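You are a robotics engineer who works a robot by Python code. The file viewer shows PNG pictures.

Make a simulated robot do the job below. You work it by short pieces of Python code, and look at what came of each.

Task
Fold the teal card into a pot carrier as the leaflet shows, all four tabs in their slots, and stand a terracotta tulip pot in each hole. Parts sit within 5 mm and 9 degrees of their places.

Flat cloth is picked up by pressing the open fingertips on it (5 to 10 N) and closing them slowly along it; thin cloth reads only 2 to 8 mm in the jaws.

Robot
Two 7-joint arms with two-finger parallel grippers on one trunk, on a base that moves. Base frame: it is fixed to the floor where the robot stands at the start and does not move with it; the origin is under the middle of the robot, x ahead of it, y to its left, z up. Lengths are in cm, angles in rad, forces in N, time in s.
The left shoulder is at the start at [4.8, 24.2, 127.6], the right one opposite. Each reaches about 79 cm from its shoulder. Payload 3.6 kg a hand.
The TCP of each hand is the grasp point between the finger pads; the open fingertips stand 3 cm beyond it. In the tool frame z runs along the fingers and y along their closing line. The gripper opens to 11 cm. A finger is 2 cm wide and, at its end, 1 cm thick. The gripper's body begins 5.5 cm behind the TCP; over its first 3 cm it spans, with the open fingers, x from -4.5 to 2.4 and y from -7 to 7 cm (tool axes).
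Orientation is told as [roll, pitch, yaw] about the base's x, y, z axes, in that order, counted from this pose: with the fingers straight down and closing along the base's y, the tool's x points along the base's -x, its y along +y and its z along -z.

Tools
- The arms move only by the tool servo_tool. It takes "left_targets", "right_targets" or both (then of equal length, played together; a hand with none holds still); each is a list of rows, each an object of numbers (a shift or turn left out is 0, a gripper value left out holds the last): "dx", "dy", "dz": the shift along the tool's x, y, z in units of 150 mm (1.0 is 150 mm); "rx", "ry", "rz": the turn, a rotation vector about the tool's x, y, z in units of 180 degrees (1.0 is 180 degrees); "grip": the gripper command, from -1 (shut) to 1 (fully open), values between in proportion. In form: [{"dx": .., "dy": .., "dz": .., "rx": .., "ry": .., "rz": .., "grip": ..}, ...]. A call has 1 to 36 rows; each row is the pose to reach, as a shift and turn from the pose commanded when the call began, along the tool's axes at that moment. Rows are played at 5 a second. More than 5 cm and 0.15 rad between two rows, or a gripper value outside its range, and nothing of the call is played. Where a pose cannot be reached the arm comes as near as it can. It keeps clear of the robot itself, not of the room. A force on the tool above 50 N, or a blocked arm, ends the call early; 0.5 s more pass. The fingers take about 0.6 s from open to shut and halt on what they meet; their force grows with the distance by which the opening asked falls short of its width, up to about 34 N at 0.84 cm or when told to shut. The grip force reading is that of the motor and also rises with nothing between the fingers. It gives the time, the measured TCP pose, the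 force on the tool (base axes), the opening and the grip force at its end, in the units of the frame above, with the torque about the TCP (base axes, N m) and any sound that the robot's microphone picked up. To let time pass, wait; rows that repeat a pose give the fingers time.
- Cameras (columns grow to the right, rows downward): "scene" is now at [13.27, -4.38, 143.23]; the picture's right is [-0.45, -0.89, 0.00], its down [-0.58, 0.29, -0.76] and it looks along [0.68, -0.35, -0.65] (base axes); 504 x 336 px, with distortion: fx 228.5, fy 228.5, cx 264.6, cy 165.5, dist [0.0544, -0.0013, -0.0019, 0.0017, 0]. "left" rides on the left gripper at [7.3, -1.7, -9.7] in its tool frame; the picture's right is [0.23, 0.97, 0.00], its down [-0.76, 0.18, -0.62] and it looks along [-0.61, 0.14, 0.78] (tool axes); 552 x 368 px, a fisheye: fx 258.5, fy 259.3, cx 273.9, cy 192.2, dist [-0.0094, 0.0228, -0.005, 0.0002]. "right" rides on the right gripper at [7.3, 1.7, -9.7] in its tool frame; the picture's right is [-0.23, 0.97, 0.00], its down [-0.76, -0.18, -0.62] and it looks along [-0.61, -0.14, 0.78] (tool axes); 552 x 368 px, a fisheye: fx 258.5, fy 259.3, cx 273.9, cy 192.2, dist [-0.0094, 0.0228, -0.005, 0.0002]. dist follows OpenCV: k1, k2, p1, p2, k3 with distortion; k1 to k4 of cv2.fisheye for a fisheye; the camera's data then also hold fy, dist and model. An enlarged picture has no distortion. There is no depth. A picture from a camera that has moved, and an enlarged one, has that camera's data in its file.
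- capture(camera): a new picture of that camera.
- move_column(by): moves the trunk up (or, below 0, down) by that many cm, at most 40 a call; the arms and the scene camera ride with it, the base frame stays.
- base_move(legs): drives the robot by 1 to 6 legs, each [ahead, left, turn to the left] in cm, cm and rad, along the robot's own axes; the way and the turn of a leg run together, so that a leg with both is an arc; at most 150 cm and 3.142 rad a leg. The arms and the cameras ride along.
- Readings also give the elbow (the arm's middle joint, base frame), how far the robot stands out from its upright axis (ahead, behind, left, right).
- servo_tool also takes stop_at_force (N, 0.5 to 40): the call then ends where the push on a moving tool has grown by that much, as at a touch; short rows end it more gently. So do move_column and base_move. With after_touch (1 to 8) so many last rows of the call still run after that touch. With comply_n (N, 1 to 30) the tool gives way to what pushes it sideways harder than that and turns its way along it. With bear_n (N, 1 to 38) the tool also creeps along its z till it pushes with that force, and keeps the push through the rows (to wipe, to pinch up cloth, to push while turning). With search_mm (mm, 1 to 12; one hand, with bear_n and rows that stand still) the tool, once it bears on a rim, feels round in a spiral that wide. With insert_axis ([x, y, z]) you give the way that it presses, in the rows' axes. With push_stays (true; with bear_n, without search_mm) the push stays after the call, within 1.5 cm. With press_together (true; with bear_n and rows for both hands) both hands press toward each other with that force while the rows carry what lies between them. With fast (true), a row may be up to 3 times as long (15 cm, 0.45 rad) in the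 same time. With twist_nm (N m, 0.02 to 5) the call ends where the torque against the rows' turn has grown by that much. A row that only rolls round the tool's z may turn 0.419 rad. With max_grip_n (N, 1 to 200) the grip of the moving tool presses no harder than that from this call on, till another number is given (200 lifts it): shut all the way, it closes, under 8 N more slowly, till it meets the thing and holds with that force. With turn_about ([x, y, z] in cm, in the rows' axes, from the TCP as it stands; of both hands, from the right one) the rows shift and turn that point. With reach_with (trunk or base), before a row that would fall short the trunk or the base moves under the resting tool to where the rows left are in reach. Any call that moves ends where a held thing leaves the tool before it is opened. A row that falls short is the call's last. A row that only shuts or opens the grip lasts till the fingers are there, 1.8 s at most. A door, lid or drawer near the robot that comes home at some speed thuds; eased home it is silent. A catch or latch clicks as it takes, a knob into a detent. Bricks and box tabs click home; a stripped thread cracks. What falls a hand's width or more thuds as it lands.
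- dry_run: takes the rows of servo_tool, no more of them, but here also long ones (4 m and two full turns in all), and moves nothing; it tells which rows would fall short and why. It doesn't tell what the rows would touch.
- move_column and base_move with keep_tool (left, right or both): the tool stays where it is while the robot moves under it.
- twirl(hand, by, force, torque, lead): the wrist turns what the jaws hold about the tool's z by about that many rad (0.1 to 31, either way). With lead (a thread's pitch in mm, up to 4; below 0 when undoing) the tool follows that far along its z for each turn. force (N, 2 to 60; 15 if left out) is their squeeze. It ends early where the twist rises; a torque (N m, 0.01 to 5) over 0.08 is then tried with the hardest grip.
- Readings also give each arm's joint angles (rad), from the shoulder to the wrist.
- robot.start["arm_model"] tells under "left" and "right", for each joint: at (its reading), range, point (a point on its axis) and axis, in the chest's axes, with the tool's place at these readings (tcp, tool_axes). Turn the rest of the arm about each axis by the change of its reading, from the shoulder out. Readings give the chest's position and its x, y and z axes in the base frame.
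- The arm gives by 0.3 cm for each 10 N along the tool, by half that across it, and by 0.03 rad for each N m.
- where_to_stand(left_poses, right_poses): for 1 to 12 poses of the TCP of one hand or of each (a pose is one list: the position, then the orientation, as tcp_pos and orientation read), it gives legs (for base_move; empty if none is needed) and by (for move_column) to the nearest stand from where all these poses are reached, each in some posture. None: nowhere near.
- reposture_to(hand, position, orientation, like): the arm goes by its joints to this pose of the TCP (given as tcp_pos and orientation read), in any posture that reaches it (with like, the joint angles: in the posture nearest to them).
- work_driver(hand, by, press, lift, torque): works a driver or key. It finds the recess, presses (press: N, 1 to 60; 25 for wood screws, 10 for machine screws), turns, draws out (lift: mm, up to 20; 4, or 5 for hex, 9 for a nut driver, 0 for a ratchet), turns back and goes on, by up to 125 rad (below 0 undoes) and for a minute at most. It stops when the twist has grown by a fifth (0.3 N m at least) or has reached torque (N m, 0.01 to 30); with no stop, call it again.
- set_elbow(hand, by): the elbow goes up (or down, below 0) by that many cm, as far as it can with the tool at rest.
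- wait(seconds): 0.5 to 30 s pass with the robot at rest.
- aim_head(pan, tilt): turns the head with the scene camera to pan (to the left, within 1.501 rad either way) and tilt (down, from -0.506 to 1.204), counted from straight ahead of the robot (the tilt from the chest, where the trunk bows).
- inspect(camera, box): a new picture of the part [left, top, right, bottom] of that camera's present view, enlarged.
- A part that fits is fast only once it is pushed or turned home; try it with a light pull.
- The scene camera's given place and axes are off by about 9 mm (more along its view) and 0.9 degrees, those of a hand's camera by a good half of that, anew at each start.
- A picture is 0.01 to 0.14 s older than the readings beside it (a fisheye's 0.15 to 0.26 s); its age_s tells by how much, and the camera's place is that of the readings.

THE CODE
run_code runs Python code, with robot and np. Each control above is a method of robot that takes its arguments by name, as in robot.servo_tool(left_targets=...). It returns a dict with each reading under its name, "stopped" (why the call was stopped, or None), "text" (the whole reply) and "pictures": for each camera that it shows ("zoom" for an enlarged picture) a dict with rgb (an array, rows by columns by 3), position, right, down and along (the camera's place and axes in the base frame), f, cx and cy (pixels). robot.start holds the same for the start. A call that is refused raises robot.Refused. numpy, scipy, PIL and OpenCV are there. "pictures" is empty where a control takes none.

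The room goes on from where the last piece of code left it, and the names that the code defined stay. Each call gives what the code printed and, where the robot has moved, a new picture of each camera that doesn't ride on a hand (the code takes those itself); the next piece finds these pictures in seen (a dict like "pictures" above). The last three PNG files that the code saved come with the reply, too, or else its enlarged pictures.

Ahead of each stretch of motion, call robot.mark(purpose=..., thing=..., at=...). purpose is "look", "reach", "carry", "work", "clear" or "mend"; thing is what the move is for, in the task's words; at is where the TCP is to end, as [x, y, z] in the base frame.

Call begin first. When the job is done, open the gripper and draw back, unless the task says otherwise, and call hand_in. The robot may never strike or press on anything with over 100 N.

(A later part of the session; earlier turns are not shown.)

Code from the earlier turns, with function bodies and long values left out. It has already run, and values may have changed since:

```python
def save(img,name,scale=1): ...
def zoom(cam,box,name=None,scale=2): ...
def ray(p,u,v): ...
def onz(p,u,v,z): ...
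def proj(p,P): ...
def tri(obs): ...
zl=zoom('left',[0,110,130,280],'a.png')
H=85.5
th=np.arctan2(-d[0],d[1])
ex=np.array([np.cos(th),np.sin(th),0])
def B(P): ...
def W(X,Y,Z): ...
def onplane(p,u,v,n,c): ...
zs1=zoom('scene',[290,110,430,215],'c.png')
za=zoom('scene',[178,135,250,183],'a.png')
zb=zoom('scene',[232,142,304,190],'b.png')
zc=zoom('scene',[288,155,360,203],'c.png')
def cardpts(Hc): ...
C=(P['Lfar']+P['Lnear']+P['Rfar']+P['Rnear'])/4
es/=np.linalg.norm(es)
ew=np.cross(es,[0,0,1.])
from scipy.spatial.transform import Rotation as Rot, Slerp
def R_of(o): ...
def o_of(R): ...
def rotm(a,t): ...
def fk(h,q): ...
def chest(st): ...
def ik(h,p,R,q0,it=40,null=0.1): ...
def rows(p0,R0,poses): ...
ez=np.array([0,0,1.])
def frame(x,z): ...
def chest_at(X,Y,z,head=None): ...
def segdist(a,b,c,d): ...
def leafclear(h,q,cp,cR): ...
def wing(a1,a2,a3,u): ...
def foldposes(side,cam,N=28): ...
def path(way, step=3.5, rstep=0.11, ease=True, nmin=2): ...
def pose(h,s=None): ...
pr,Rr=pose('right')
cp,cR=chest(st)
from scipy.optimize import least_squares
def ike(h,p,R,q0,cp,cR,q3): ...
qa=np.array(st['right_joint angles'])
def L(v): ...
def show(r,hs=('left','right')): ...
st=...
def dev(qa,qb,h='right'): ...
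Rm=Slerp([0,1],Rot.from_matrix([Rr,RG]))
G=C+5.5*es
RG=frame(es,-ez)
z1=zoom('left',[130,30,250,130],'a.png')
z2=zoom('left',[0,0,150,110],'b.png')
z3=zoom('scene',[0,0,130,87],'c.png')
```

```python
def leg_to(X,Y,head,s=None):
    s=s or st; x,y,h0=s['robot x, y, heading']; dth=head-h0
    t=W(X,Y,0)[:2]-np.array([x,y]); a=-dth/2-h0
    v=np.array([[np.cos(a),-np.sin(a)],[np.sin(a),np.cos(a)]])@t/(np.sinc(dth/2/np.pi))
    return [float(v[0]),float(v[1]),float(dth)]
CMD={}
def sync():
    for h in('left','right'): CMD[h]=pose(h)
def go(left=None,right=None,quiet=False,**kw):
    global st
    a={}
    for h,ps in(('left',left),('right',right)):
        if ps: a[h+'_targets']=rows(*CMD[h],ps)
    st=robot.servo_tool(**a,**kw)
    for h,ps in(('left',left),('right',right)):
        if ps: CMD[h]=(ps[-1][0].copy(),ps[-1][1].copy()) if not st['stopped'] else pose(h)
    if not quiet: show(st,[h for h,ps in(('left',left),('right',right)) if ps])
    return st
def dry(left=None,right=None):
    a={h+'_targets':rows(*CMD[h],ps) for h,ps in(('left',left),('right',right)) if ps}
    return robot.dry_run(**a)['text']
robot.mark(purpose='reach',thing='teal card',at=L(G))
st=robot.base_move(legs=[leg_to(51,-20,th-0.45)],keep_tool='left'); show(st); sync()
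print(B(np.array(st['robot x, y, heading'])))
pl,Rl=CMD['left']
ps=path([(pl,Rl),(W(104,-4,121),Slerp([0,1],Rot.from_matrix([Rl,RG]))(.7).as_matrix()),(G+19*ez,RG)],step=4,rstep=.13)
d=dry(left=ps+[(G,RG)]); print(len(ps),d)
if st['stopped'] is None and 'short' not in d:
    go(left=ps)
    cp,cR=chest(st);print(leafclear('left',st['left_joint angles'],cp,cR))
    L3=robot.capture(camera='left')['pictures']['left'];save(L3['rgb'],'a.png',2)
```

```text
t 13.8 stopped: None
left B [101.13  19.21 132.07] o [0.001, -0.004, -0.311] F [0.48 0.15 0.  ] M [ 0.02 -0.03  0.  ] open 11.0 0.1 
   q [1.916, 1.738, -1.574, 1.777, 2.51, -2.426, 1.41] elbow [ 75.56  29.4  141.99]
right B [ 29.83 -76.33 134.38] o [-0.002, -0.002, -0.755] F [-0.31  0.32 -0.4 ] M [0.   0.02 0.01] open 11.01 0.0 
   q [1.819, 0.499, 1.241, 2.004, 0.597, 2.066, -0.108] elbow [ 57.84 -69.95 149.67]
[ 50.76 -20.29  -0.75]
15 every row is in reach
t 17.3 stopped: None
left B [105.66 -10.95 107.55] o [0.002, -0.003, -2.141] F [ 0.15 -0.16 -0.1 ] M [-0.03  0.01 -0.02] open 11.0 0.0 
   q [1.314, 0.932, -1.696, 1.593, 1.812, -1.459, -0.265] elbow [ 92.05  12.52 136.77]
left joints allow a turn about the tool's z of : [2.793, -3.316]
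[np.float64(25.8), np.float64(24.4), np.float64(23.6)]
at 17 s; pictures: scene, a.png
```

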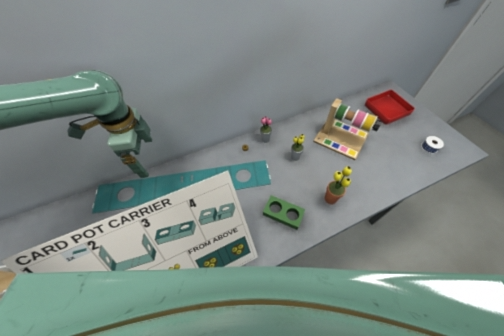

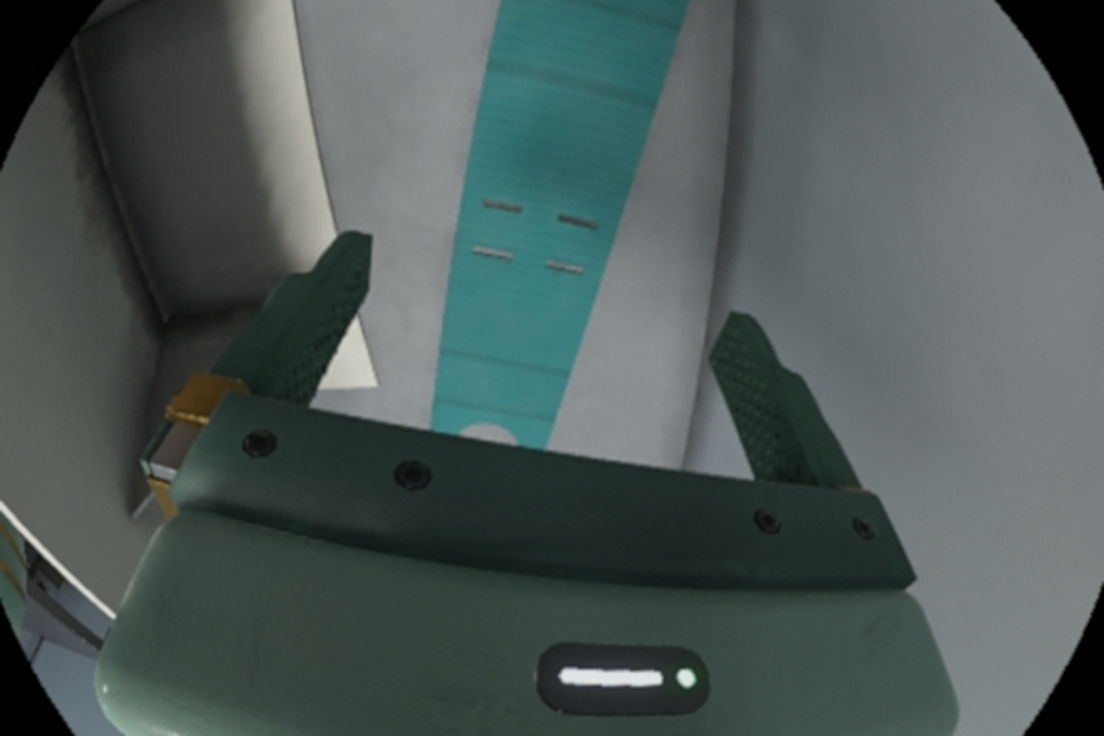

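```python
y1=zoom('left',[215,70,320,175],'a.png')
y2=zoom('left',[165,90,390,200],'b.png')
y3=zoom('scene',[85,140,205,220],'c.png')
st3=st
print({k:v for k,v in y1.items() if k!='rgb'})
```

```text
{'position': array([100.18, -34.59, 117.3 ]), 'right': array([ 0.94, -0.34,  0.  ]), 'down': array([-0.26, -0.74,  0.62]), 'along': array([-0.21, -0.59, -0.78]), 'f': 1216.6, 'cx': 310.3, 'cy': 632.8, 'age_s': 0.188}
at 17 s; pictures: a.png, b.png, c.png
```

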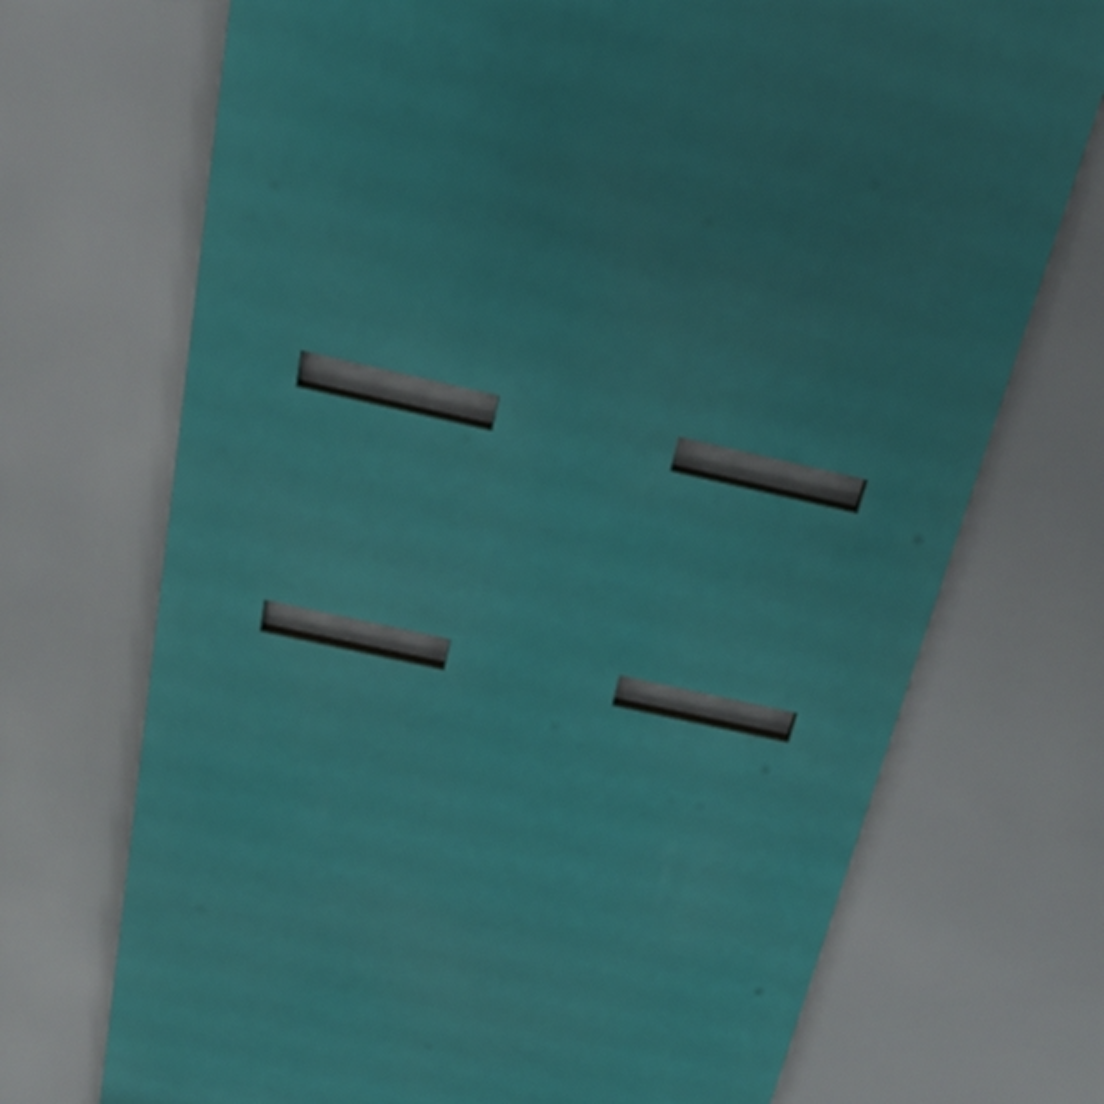

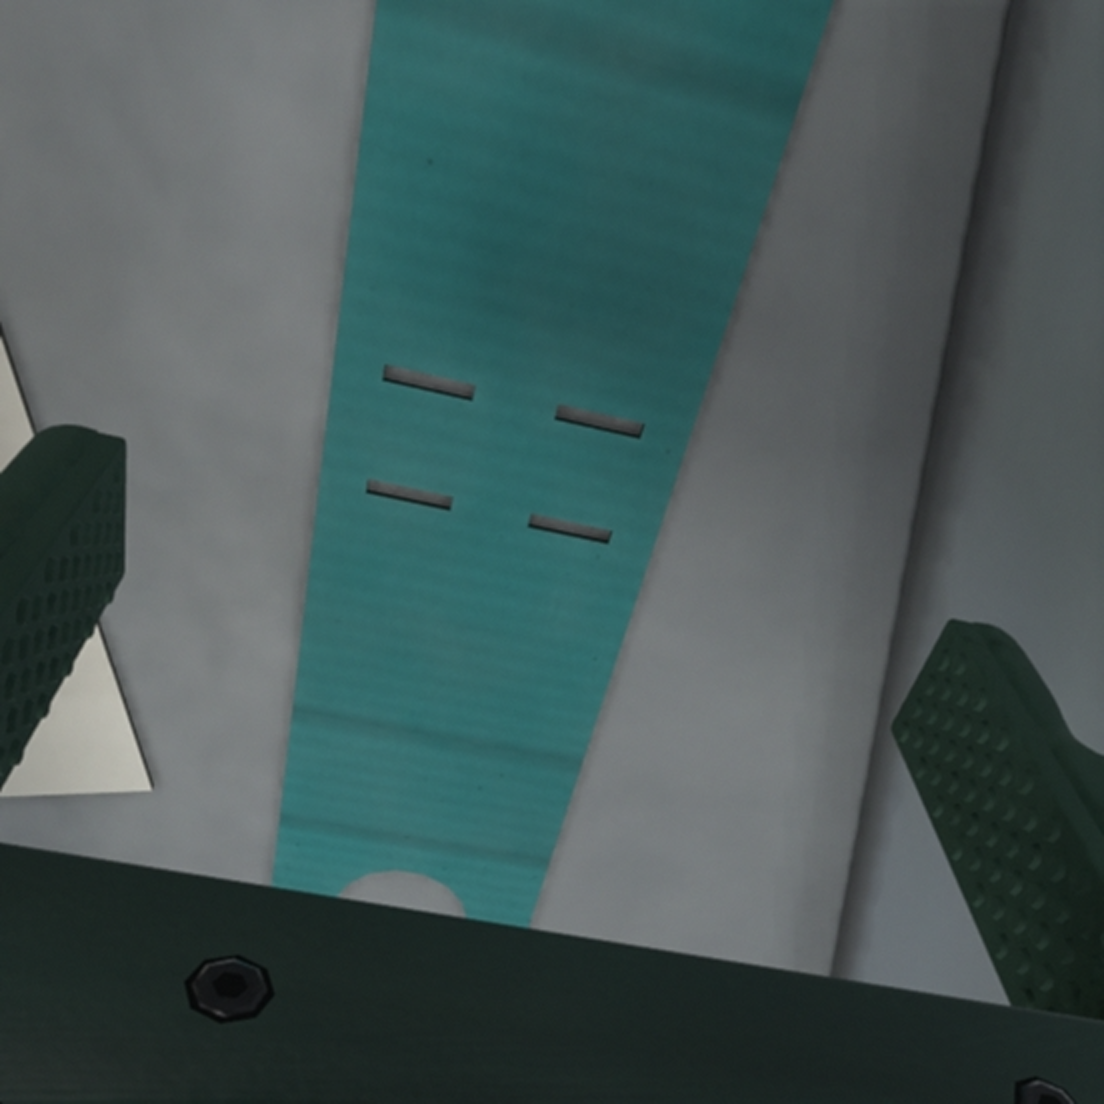

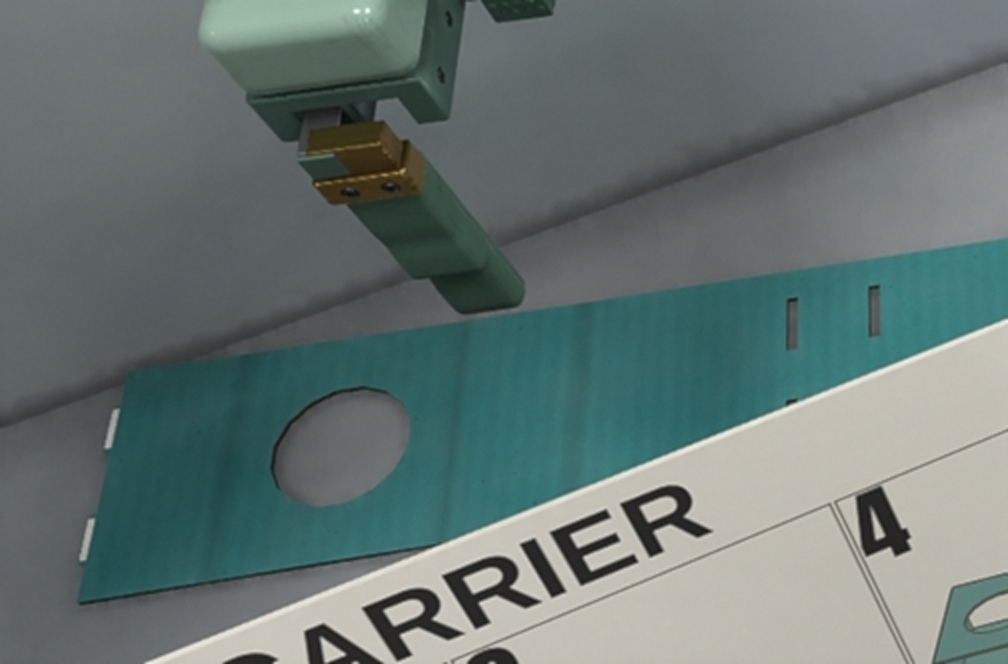

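```python
CAL={'scene':np.zeros(6),'left':np.zeros(6),'right':np.zeros(6)}
def fix(p,c):
    if isinstance(c,str): c=CAL[c]
    A=np.stack([p['right'],p['down'],p['along']],1);q=dict(p)
    q['position']=np.array(p['position'])+A@c[:3];A2=A@Rot.from_rotvec(c[3:]).as_matrix()
    q['right'],q['down'],q['along']=A2.T;return q
pl3,Rl3=pose('left',st3);pl2,Rl2=np.array([102.07,-11.53,132.13]),R_of([0,0,-.304])
OBS=[] # cam,pic,uv(2x),kind,data
def oc(cam,z,uv,*d): OBS.append((cam,z,np.array(uv)/2-.25,'card',d))
def ow(cam,z,uv,Pw): OBS.append((cam,z,np.array(uv)/2-.25,'world',Pw))
oc('scene',za,(260,100),0,1,0,1);oc('scene',za,(99,392),0,1,0,-1);oc('scene',zc,(802,287),0,-1,0,1);oc('scene',zc,(769,639),0,-1,0,-1)
oc('scene',zs1,(247,270),0,-1,0,1);oc('scene',zs1,(256,348),0,-1,0,-1)
for uv,d in [((414,250),(2,1,2,1)),((430,253),(1,1,2,1)),((404,329),(1,1,1,1)),((388,325),(2,1,1,1)),((536,277),(1,-1,2,1)),((552,281),(2,-1,2,1)),((529,357),(2,-1,1,1)),((513,353),(1,-1,1,1))]: oc('scene',zb,uv,*d)
oc('scene',y3,(127,371),0,1,0,1);oc('scene',y3,(79,602),0,1,0,-1);oc('scene',y3,(787,298),2,1,2,1);oc('scene',y3,(879,285),2,-1,2,1)
oc('left',z1,(1003,605),0,1,0,-1);oc('left',z1,(880,908),0,1,0,1);oc('left',z2,(245,459),0,-1,0,-1);oc('left',z2,(322,694),0,-1,0,1);oc('left',zl,(686,779),0,1,0,1)
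for uv,d in [((301,350),(2,1,2,-1)),((500,395),(2,1,1,-1)),((491,430),(1,1,1,-1)),((296,385),(1,1,2,-1)),((680,436),(2,1,1,1)),((867,480),(2,1,2,1)),((857,513),(1,1,2,1)),((670,470),(1,1,1,1)),
  ((264,599),(1,-1,2,-1)),((451,639),(1,-1,1,-1)),((444,670),(2,-1,1,-1)),((260,630),(2,-1,2,-1)),((620,675),(1,-1,1,1)),((797,713),(1,-1,2,1)),((788,742),(2,-1,2,1)),((612,704),(2,-1,1,1))]: oc('left',y1,uv,*d)
for uv,t in [((126,438),(1,-5.5,3)),((125,578),(-1,-5.5,3)),((952,618),(1,5.5,3)),((891,727),(-1,5.5,3))]: ow('left',y2,uv,pl3+Rl3@np.array(t))
for uv,t in [((352,516),(1,5.5,3)),((388,472),(-1,5.5,3)),((793,519),(1,-5.5,3))]: ow('scene',z3,uv,pl2+Rl2@np.array(t))
def resid(x):
    cal={'scene':x[:6],'left':x[6:12]};c=x[12:15];a=x[15];S=x[16:19];Wd=x[19:22]
    ew_=np.array([np.cos(a),np.sin(a),0]);es_=np.cross(ez,ew_);out=[]
    for cam,z,uv,k,d in OBS:
        Pw=c+es_*S[d[0]]*d[1]+ew_*Wd[d[2]]*d[3] if k=='card' else d
        dist=np.linalg.norm(Pw-z['position'])
        out+=list((proj(fix(z,cal[cam]),Pw)[0]-uv)/z['f']/np.hypot(0.0015,0.04/dist))
    return np.r_[out,x[:3]/.6,x[3:6]/.01,x[6:9]/.35,x[9:12]/.006]
x0=np.r_[np.zeros(12),C,np.arctan2(ew[1],ew[0]),28.4,1.45,1.9,5.05,1.2,3.7]
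sol=least_squares(resid,x0);x=sol.x
np.set_printoptions(precision=3)
print(x[:6],x[6:12],'\nC',B(x[12:15]),np.degrees(x[15]-th),x[16:])
print(np.sqrt(np.diag(np.linalg.inv(sol.jac.T@sol.jac)))[12:])
np.set_printoptions(precision=2)
print(sol.fun)
CAL['scene']=x[:6];CAL['left']=x[6:12]
C=x[12:15];ew=np.array([np.cos(x[15]),np.sin(x[15]),0]);es=np.cross(ez,ew)
for uv in [(231,0),(100,1100),(1100,100),(771,1100)]:
    p=onz(fix(y1,'left'),uv[0]/2-.25,uv[1]/2-.25,C[2]);print((p-C)@es,(p-C)@ew)
```

```text
[-0.196 -0.031 -2.27   0.004  0.009 -0.006] [-0.176  0.484 -0.385 -0.006  0.003  0.001] 
C [104.518 -16.669  86.122] -15.242516108588557 [29.137  1.499  1.963  5.151  1.208  3.795]
[0.025 0.05  0.145 0.002 0.074 0.023 0.023 0.028 0.023 0.027]
[-0.44 -0.17 -0.05 -0.87 -0.19  0.35  0.21 -0.12 -0.69  0.25  0.07 -0.02  0.08 -0.22  0.15 -0.08  0.28  0.04  0.16  0.07  0.18 -0.03  0.29 -0.08
  0.19  0.21  0.03  0.24  0.35  0.57 -0.38 -0.09  0.52  0.32  0.62 -0.06  0.09 -0.08  0.39 -0.86 -0.48 -0.27  1.09 -0.24 -0.42  1.44  0.06  0.1
 -0.28  0.06  0.18 -0.04  0.03  0.17 -0.25  0.04  0.1  -0.2   0.13 -0.2   0.1  -0.    0.24  0.14 -0.1  -0.02  0.12 -0.16  0.13  0.14  0.   -0.04
  0.16 -0.12  0.22 -0.1   0.15  0.12 -0.11 -0.02 -0.07  0.65 -0.4  -1.07 -0.59  0.97 -0.07  0.29  0.67 -1.02 -1.54  0.55 -0.33 -0.05 -3.78  0.42
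  0.93 -0.56 -0.5   1.38 -1.1  -1.01  0.51  0.23]
5.830519714412098 -5.188848267208387
-10.406940868805513 -5.224663361550767
7.083198343663752 5.204335846279831
-8.053944863803997 5.1793021705603115
at 17 s; pictures: none, as the robot has not moved
```

```python
H=85.85
G=C+5.5*es;G[2]=H+3;RG=frame(es,-ez)
robot.mark(purpose='reach',thing='teal card',at=L(G))
go(left=path([CMD['left'],(G+2.7*ez,RG)],step=3))
cp,cR=chest(st);print(leafclear('left',st['left_joint angles'],cp,cR))
st4=st
y4=zoom('left',[165,70,390,200],'a.png')
y5=zoom('scene',[0,60,260,233],'b.png')
```

```text
t 18.9 stopped: None
left B [105.83 -11.43  91.66] o [0.002, -0.001, -2.14] F [-0.69  0.2   0.5 ] M [ 0.04  0.02 -0.03] open 11.0 0.1 
   q [1.009, 0.672, -1.693, 1.108, 1.637, -1.107, -0.546] elbow [ 90.97   6.56 128.  ]
left joints allow a turn about the tool's z of : [2.443, -3.491]
[np.float64(17.3), np.float64(14.8), np.float64(14.6)]
at 19 s; pictures: scene, a.png, b.png
```

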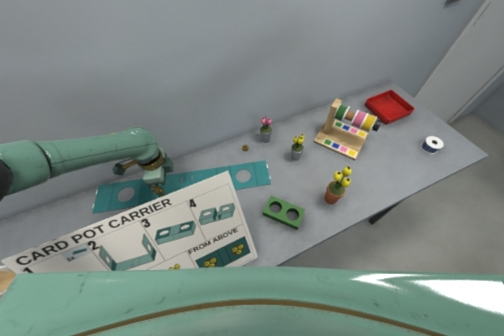

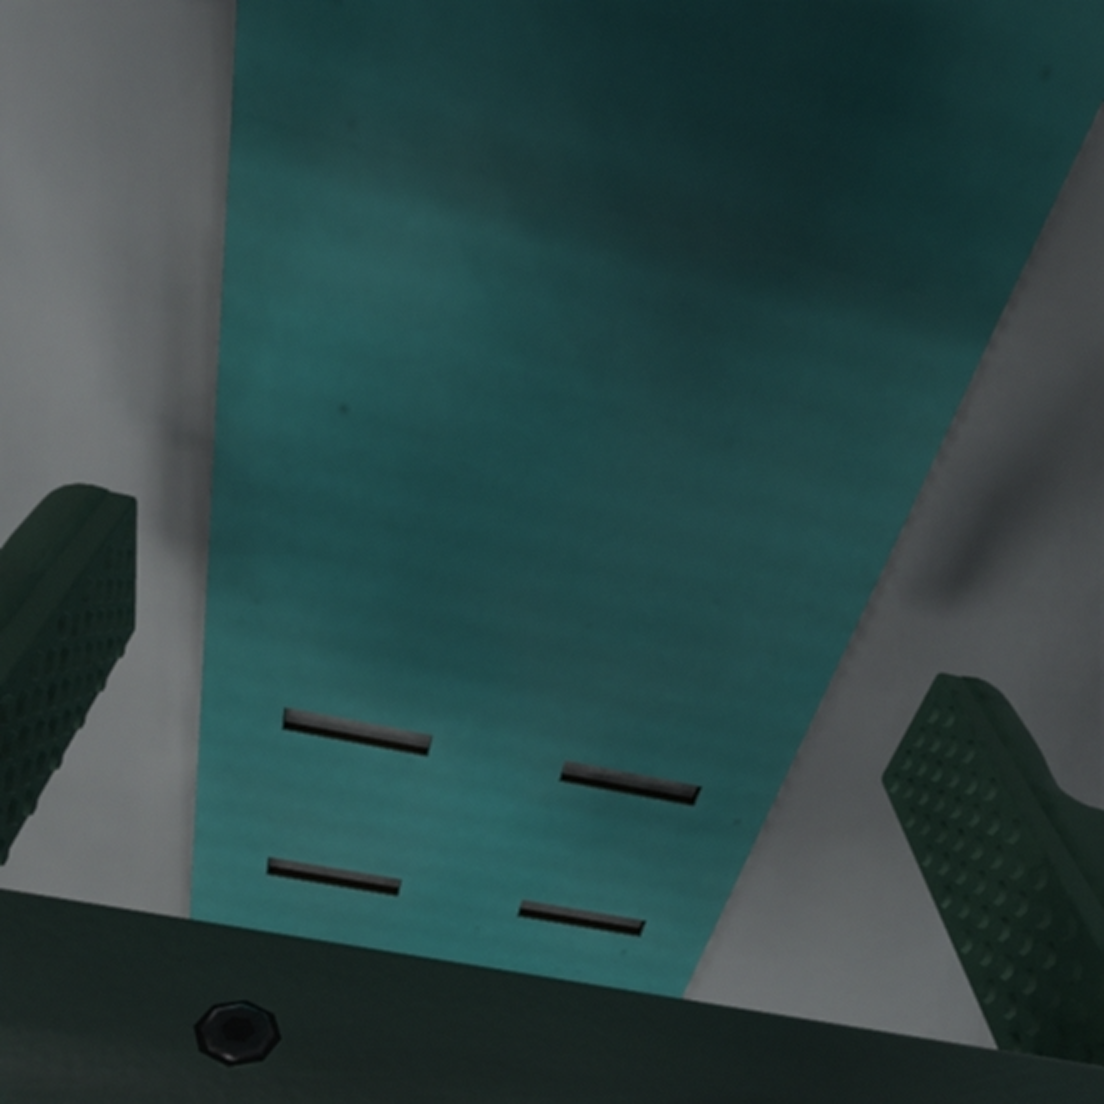

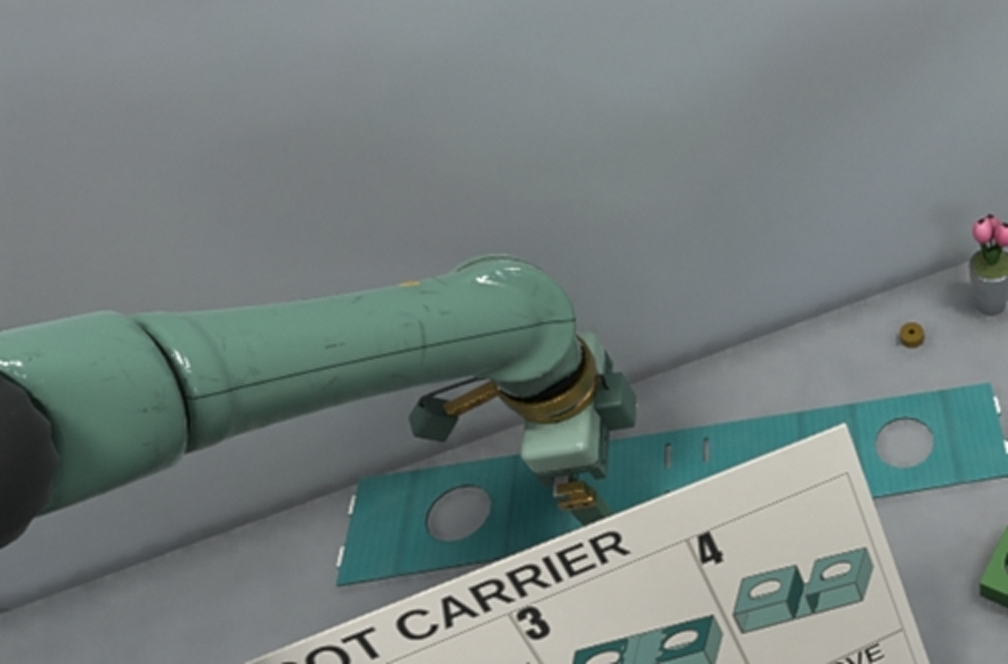

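```python
for uv,d in [((284,707),(2,1,2,-1)),((433,735),(2,1,1,-1)),((429,756),(1,1,1,-1)),((282,728),(1,1,2,-1)),((565,761),(2,1,1,1)),((702,787),(2,1,2,1)),((695,805),(1,1,2,1)),((559,780),(1,1,1,1)),
  ((268,857),(1,-1,2,-1)),((402,880),(1,-1,1,-1)),((398,896),(2,-1,1,-1)),((266,873),(2,-1,2,-1)),((522,900),(1,-1,1,1)),((646,921),(1,-1,2,1)),((641,936),(2,-1,2,1)),((517,915),(2,-1,1,1))]: oc('left',y4,uv,*d)
sol=least_squares(resid,x);x=sol.x
np.set_printoptions(precision=3)
print(x[:6],x[6:12],'\nC',B(x[12:15]),np.degrees(x[15]-th),x[16:],np.abs(sol.fun[:-12]).max())
np.set_printoptions(precision=2)
CAL['scene']=x[:6];CAL['left']=x[6:12]
C=x[12:15];ew=np.array([np.cos(x[15]),np.sin(x[15]),0]);es=np.cross(ez,ew)
pl,Rl=pose('left')
for uv in [(236,0),(210,500),(190,917),(1103,100),(870,600),(684,996)]:
    p=onz(fix(y4,'left'),uv[0]/2-.25,uv[1]/2-.25,C[2]);print(round((p-C)@es,2),round((p-C)@ew,2),Rl.T@(p-pl))
for n,z,uv in [('LJ3',za,(416,137)),('LJ2',za,(709,202)),('LJ1',za,(883,241)),('LJ1b',zb,(135,144)),('RJ1b',zb,(868,307)),('RJ1',zc,(103,130)),('RJ2',zc,(291,173)),('RJ3',zc,(614,245)),('tR1',zc,(809,343))]:
    p=onz(fix(z,'scene'),uv[0]/2-.25,uv[1]/2-.25,C[2]);print(n,round((p-C)@es,2),round((p-C)@ew,2))
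```

```text
[-0.229 -0.058 -2.308  0.003  0.01  -0.005] [-0.178  0.494 -0.391 -0.006  0.004  0.001] 
C [104.52  -16.694  86.039] -15.243648333873516 [29.178  1.504  1.953  5.16   1.202  3.789] 1.5221833599908174
11.53 -5.16 [ 6.11 -5.07  5.6 ]
5.39 -5.19 [-0.04 -5.08  5.61]
-3.43 -5.19 [-8.85 -5.06  5.62]
12.94 5.2 [7.53 5.3  5.62]
6.08 5.21 [0.67 5.31 5.63]
-3.45 5.18 [-8.85  5.31  5.64]
LJ3 24.27 5.09
LJ2 15.45 5.14
LJ1 10.32 5.15
LJ1b 10.45 5.15
RJ1b -10.4 5.24
RJ1 -10.49 5.19
RJ2 -15.64 5.17
RJ3 -24.27 5.21
tR1 -29.5 3.56
at 19 s; pictures: none, as the robot has not moved
```

```python
p0,R0_=CMD['left']
RG=Rot.from_rotvec(Rot.from_matrix(RG@Rl.T).as_rotvec()).as_matrix()@RG
pa=p0+0.11*R0_[:,1]
go(left=[(pa-dz*ez,RG) for dz in (0.5,1.0,1.5,2.0,2.4,2.65,2.85,3.0,3.15,3.3,3.45)],stop_at_force=3)
print(st['text'])
y5=zoom('left',[165,70,390,200],'a.png')
```

```text
t 21.0 stopped: stopped in row 8 (left hand): the force on the tool changed by as much as was asked; the commanded pose now lies on the row's line, as far along as the tool got
left B [106.04 -11.5   89.07] o [0.0, -0.001, -2.14] F [0.64 0.3  0.6 ] M [0.02 0.02 0.03] open 10.99 0.0 
   q [0.955, 0.602, -1.67, 0.97, 1.639, -1.056, -0.632] elbow [ 90.34   4.8  126.29]
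left joints allow a turn about the tool's z of : [2.269, -3.665]
stopped in row 8 (left hand) : the force on the tool changed by as much as was asked; the commanded pose now lies on the row's line, as far along as the tool got
time_s: 21.0
left_tcp_pos: [97.85, -42.44, 89.07]
left_orientation: [0.0, -0.001, -2.14]
left_ft_force: [0.7, 0.1, 0.6]
left_moment: [0.02, 0.01, 0.03]
left_opening: 10.99
left_grip_force: 0.0
left_joint angles: [0.955, 0.602, -1.67, 0.97, 1.639, -1.056, -0.632]
left_elbow: [87.7, -22.22, 126.29]
right_tcp_pos: [5.85, -81.71, 134.44]
right_orientation: [-0.001, -0.002, -0.755]
right_ft_force: [0.6, -0.1, 0.7]
right_moment: [-0.02, 0.06, 0.0]
right_opening: 11.01
right_grip_force: 0.0
right_joint angles: [1.817, 0.499, 1.243, 2.005, 0.599, 2.065, -0.108]
right_elbow: [34.33, -83.64, 149.53]
left joints allow a turn about the tool's z of: [2.269, -3.665]
trunk travel left (down, up): [-54.1, 22.2]
robot x, y, heading: [42.45, -34.44, -0.751]
stands out: [52.8, 31.3, 45.8, 66.8]
chest position: [43.05, -34.79, 142.79]
chest axes: [[0.7289, -0.6844, -0.017], [0.6845, 0.729, 0.0002], [0.0122, -0.0118, 0.9999]]
head pan, tilt: [-0.002, 1.0]
stopped in row 8 (left hand): the force on the tool changed by as much as was asked; the commanded pose now lies on the row's line, as far along as the tool got
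at 21 s; pictures: scene, a.png
```

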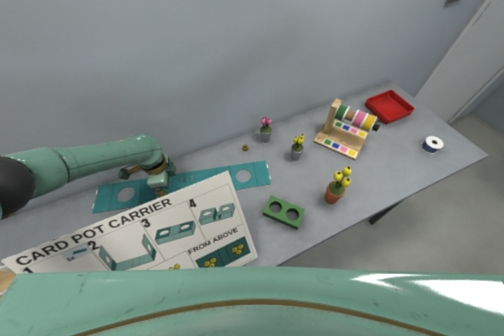

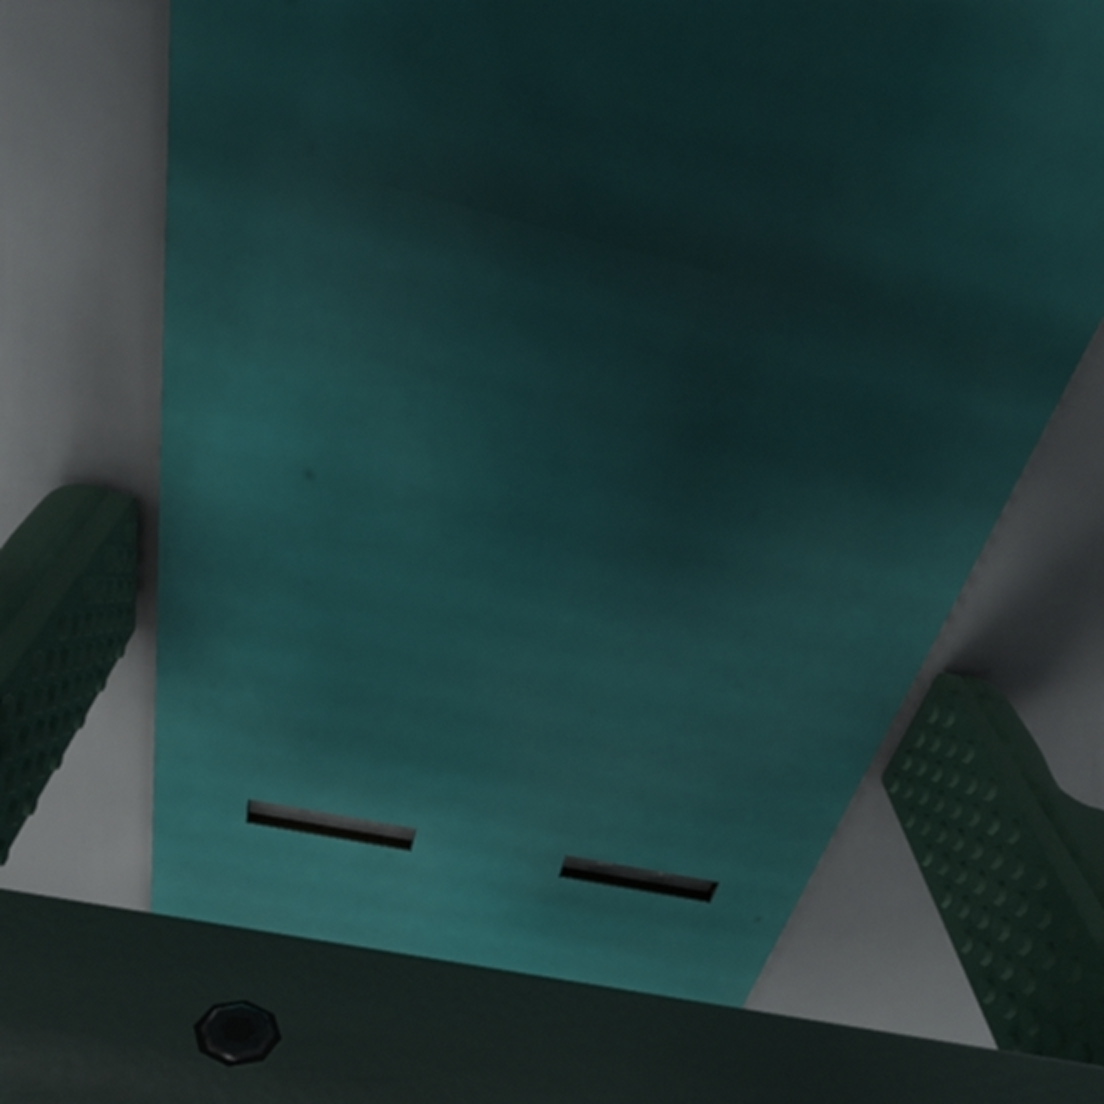

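```python
pl,Rl=pose('left');print((pl-C)@es,(pl-C)@ew)
for uv in [(152,913),(450,961),(744,1008),(248,799),(246,822),(718,882),(710,903),(160,500),(915,680)]:
    p=onz(fix(y5,'left'),uv[0]/2-.25,uv[1]/2-.25,C[2]);print(round((p-C)@es,2),round((p-C)@ew,2),Rl.T@(p-pl))
y6=zoom('left',[165,100,215,150],'a.png');y7=zoom('left',[335,140,385,190],'b.png')
```

```text
5.413799015928758 0.09596578869901155
-0.69 -5.25 [-6.11 -5.34  3.04]
-0.71 -0.28 [-6.12 -0.36  3.04]
-0.72 5.05 [-6.12  4.96  3.04]
2.03 -3.87 [-3.39 -3.96  3.03]
1.57 -3.87 [-3.84 -3.96  3.03]
2.02 3.6 [-3.38  3.51  3.03]
1.56 3.63 [-3.85  3.54  3.03]
6.48 -5.25 [ 1.06 -5.35  3.03]
6.2 5.04 [0.8  4.95 3.03]
at 21 s; pictures: a.png, b.png
```

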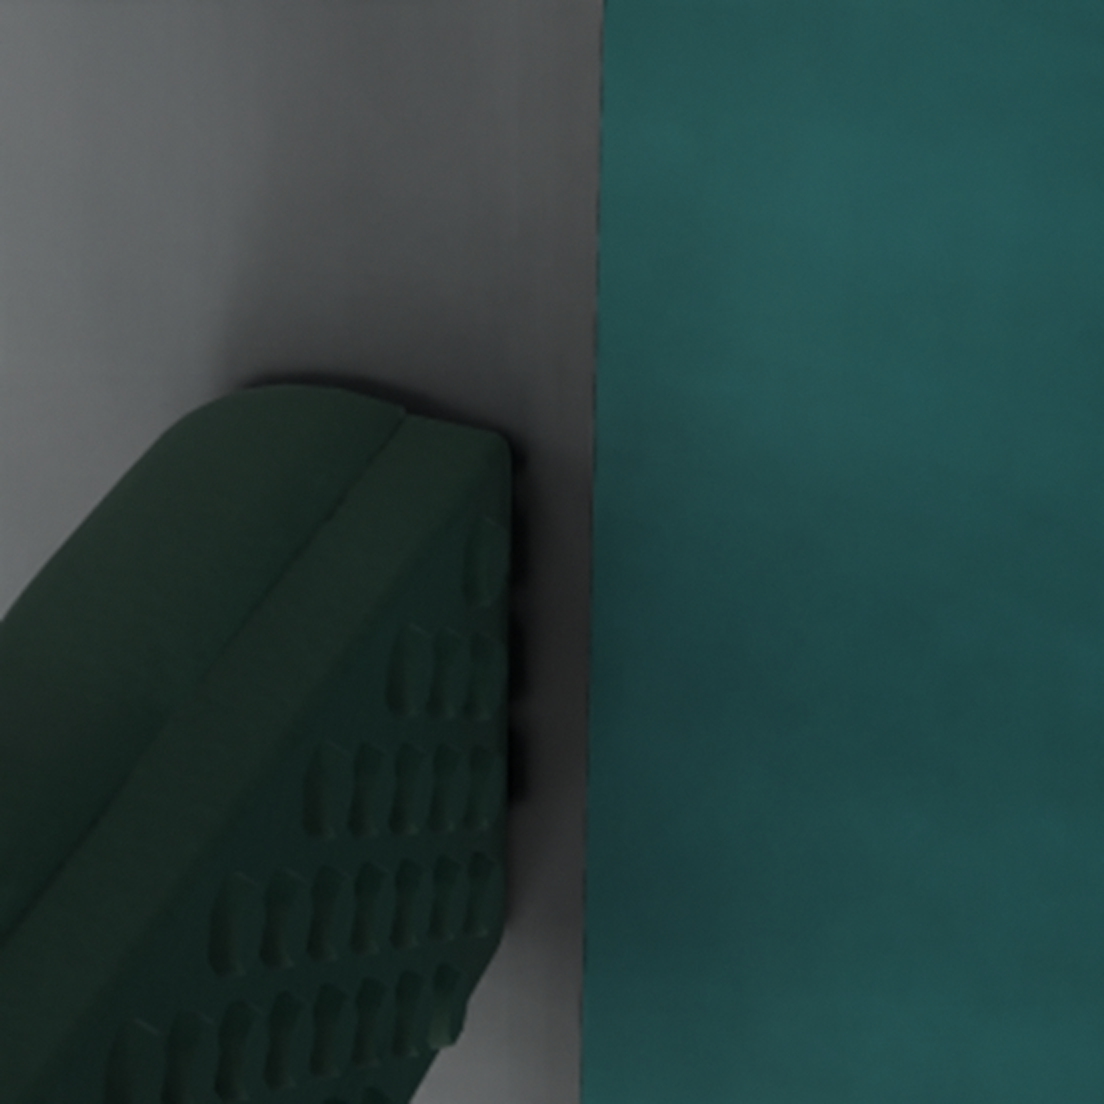

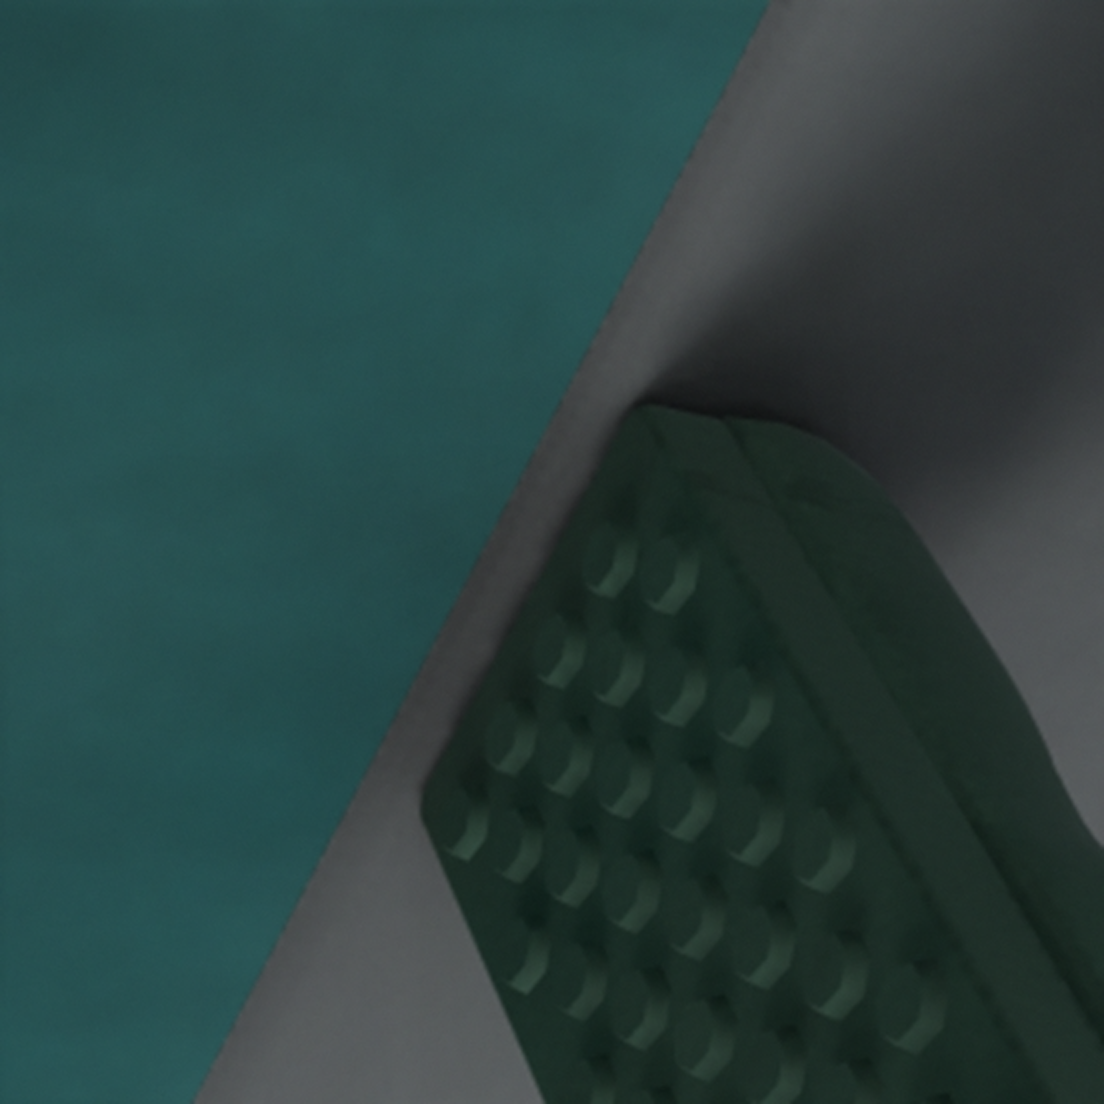

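```python
H=86.05
p0,R0_=CMD['left']
pb=p0-1.8*es-0.15*R0_[:,1]
robot.mark(purpose='reach',thing='teal card',at=L(pb))
go(left=[(p0+.3*(pb-p0)+.1*ez,R0_),(p0+.7*(pb-p0)+.1*ez,R0_),(pb+.03*ez,R0_),(pb-.06*ez,R0_),(pb-.12*ez,R0_),(pb-.12*ez,R0_,0)],max_grip_n=22)
y5=zoom('left',[165,70,390,200],'a.png')
```

```text
t 22.6 stopped: None
left B [105.39 -13.31  88.97] o [-0.002, -0.001, -2.14] F [-0.12  0.38  0.7 ] M [-0.12  0.04 -0.04] open 10.3 19.3 
   q [0.958, 0.569, -1.674, 0.97, 1.625, -1.072, -0.586] elbow [ 90.48   3.6  126.25]
left joints allow a turn about the tool's z of : [2.269, -3.491]
at 23 s; pictures: scene, a.png
```

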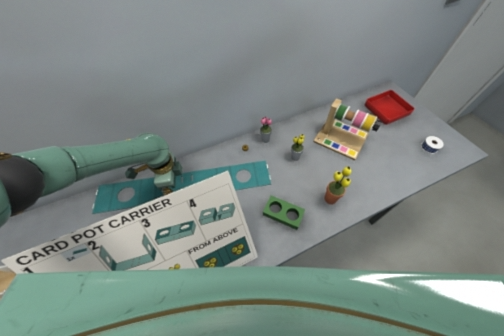

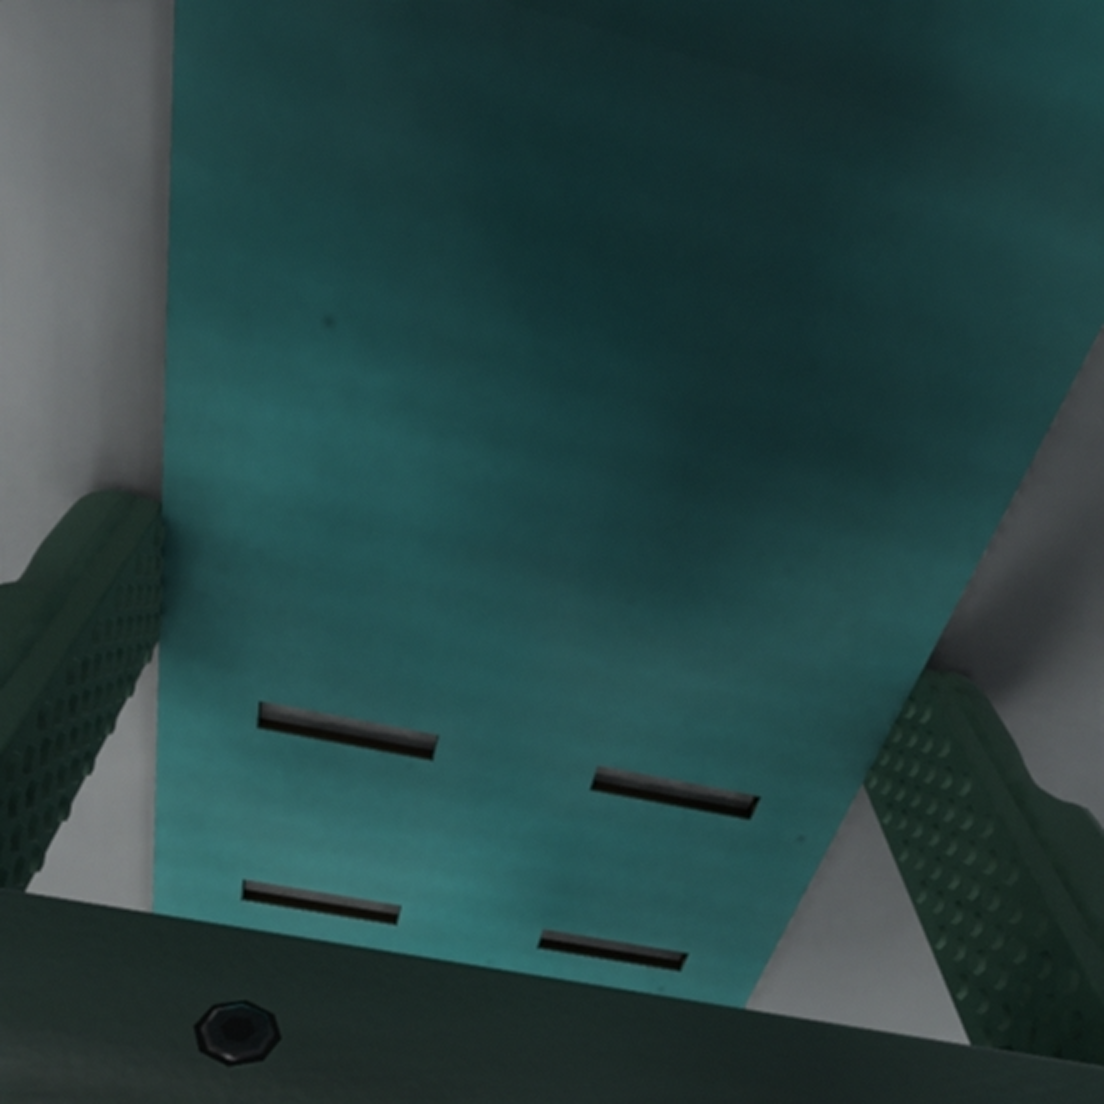

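```python
SL=[None,1.504,1.953];WL=[None,1.202,3.789]
order=[(2,1,2,-1),(2,1,1,-1),(1,1,1,-1),(1,1,2,-1),(2,1,1,1),(2,1,2,1),(1,1,2,1),(1,1,1,1),(1,-1,2,-1),(1,-1,1,-1),(2,-1,1,-1),(2,-1,2,-1),(1,-1,1,1),(1,-1,2,1),(2,-1,2,1),(2,-1,1,1)]
uv5=[(260,702),(439,735),(433,760),(257,727),(598,766),(760,797),(751,820),(590,790),(243,879),(401,906),(397,925),(241,899),(543,930),(688,954),(681,971),(537,948)]
def fitcard(z,uvs,cam,c0,Rc0):
    Pm=np.array([[WL[d[2]]*d[3],SL[d[0]]*d[1],0] for d in order]);m=[i for i,u in enumerate(uvs) if u is not None]
    U=np.array([uvs[i] for i in m])/2-.25
    f=lambda x:(proj(fix(z,cam),c0+x[:3]+Pm[m]@(Rot.from_rotvec(x[3:]).as_matrix()@Rc0).T)-U).ravel()
    s=least_squares(f,np.zeros(6));return c0+s.x[:3],Rot.from_rotvec(s.x[3:]).as_matrix()@Rc0,np.abs(s.fun).max()
c_,Rc_,e=fitcard(y5,uv5,'left',C,np.stack([ew,es,ez],1));pl,Rl=pose('left')
print(B(c_),Rl.T@(c_-pl),'\n',np.round(Rl.T@Rc_,3)*100,e)
st5=st;y5g=y5
robot.mark(purpose='carry',thing='teal card',at=L(W(70,-88,89)))
p0,R0_=CMD['left']
go(left=[(p0+dz*ez-0.15*dz*ex*(dz>1),R0_) for dz in (.2,.6,1.3,2.2,3.2,4)])
y5=zoom('left',[165,70,390,200],'a.png')
y6=zoom('scene',[70,100,300,253],'b.png')
```

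```text
[104.42 -16.79  86.02] [-3.62 -0.01  2.95] 
 [[  -0.2  100.    -0.1]
 [ 100.     0.2    0.3]
 [   0.3   -0.1 -100. ]] 0.41103831607438224
t 24.2 stopped: None
left B [104.71 -13.27  92.91] o [-0.002, 0.001, -2.14] F [ 0.44 -0.07 -0.5 ] M [ 0.03 -0.    0.03] open 10.3 19.4 
   q [1.025, 0.674, -1.684, 1.192, 1.606, -1.159, -0.44] elbow [ 91.37   6.29 128.1 ]
left joints allow a turn about the tool's z of : [2.443, -3.491]
at 24 s; pictures: scene, a.png, b.png
```

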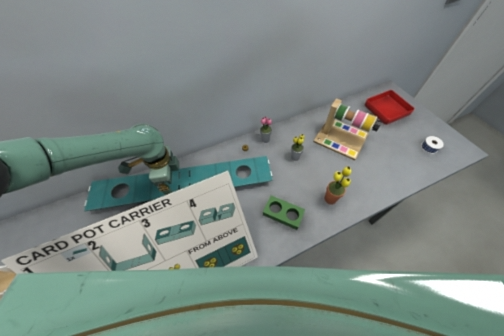

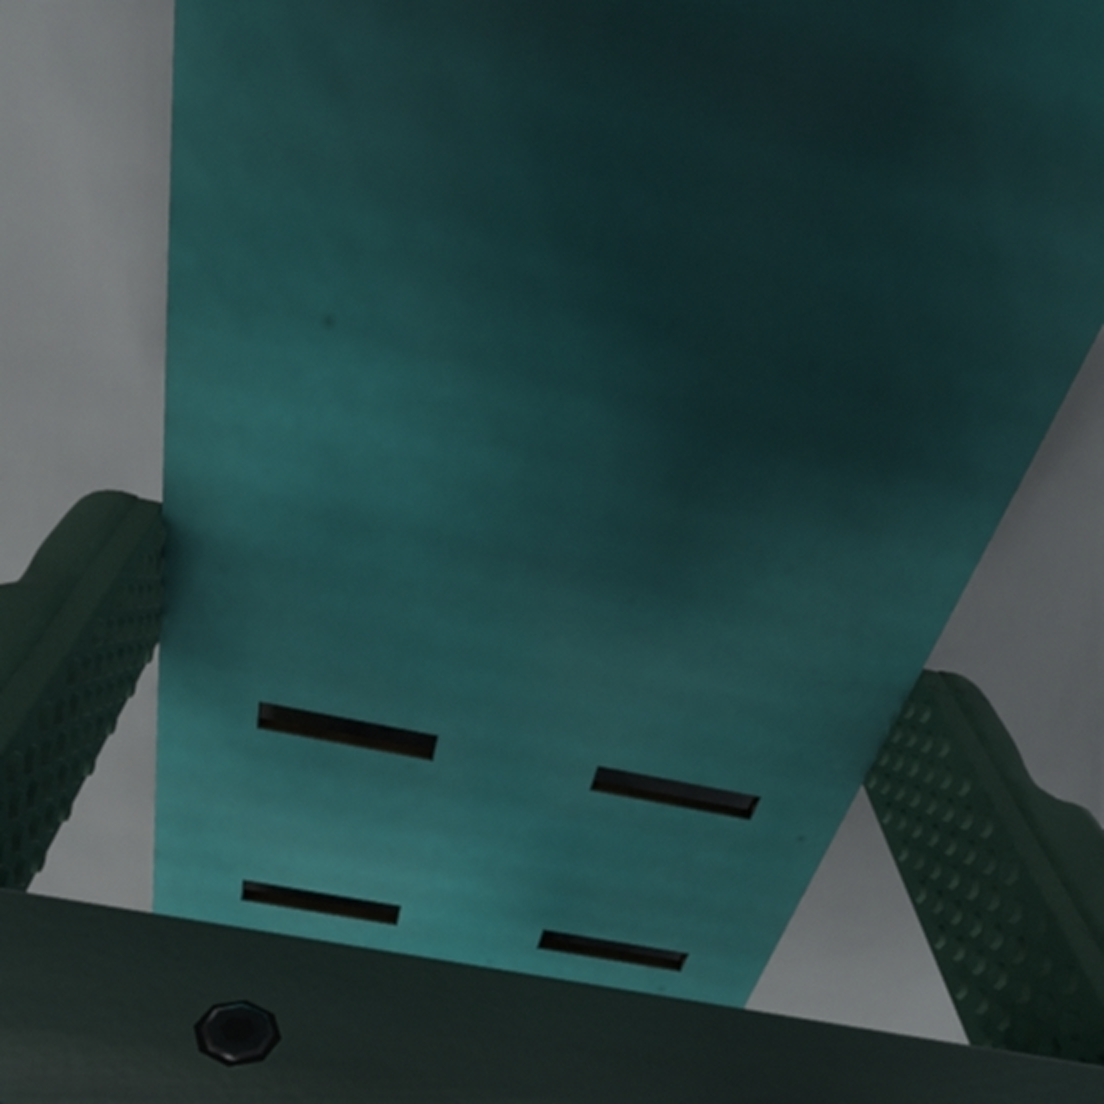

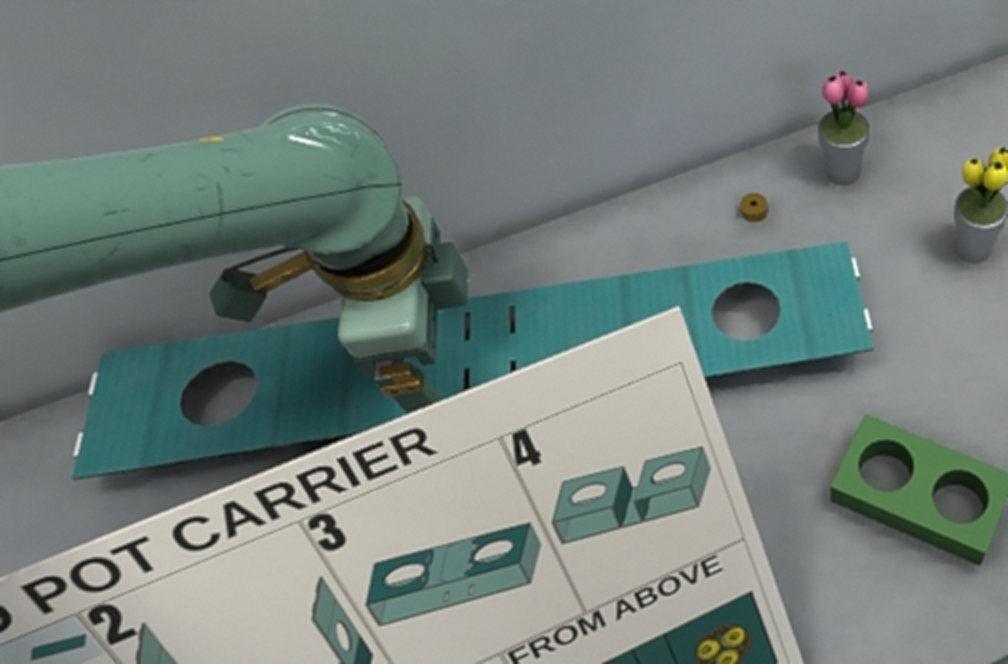

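```python
y7=zoom('scene',[310,100,504,229],'a.png')
print('leaf top',B(tri([(fix(zc,'scene'),416/2,258/2),(fix(zs1,'scene'),133/2,106/2)])[0]))
```

```text
leaf top [ 87.12 -28.92 112.12]
at 24 s; pictures: a.png
```

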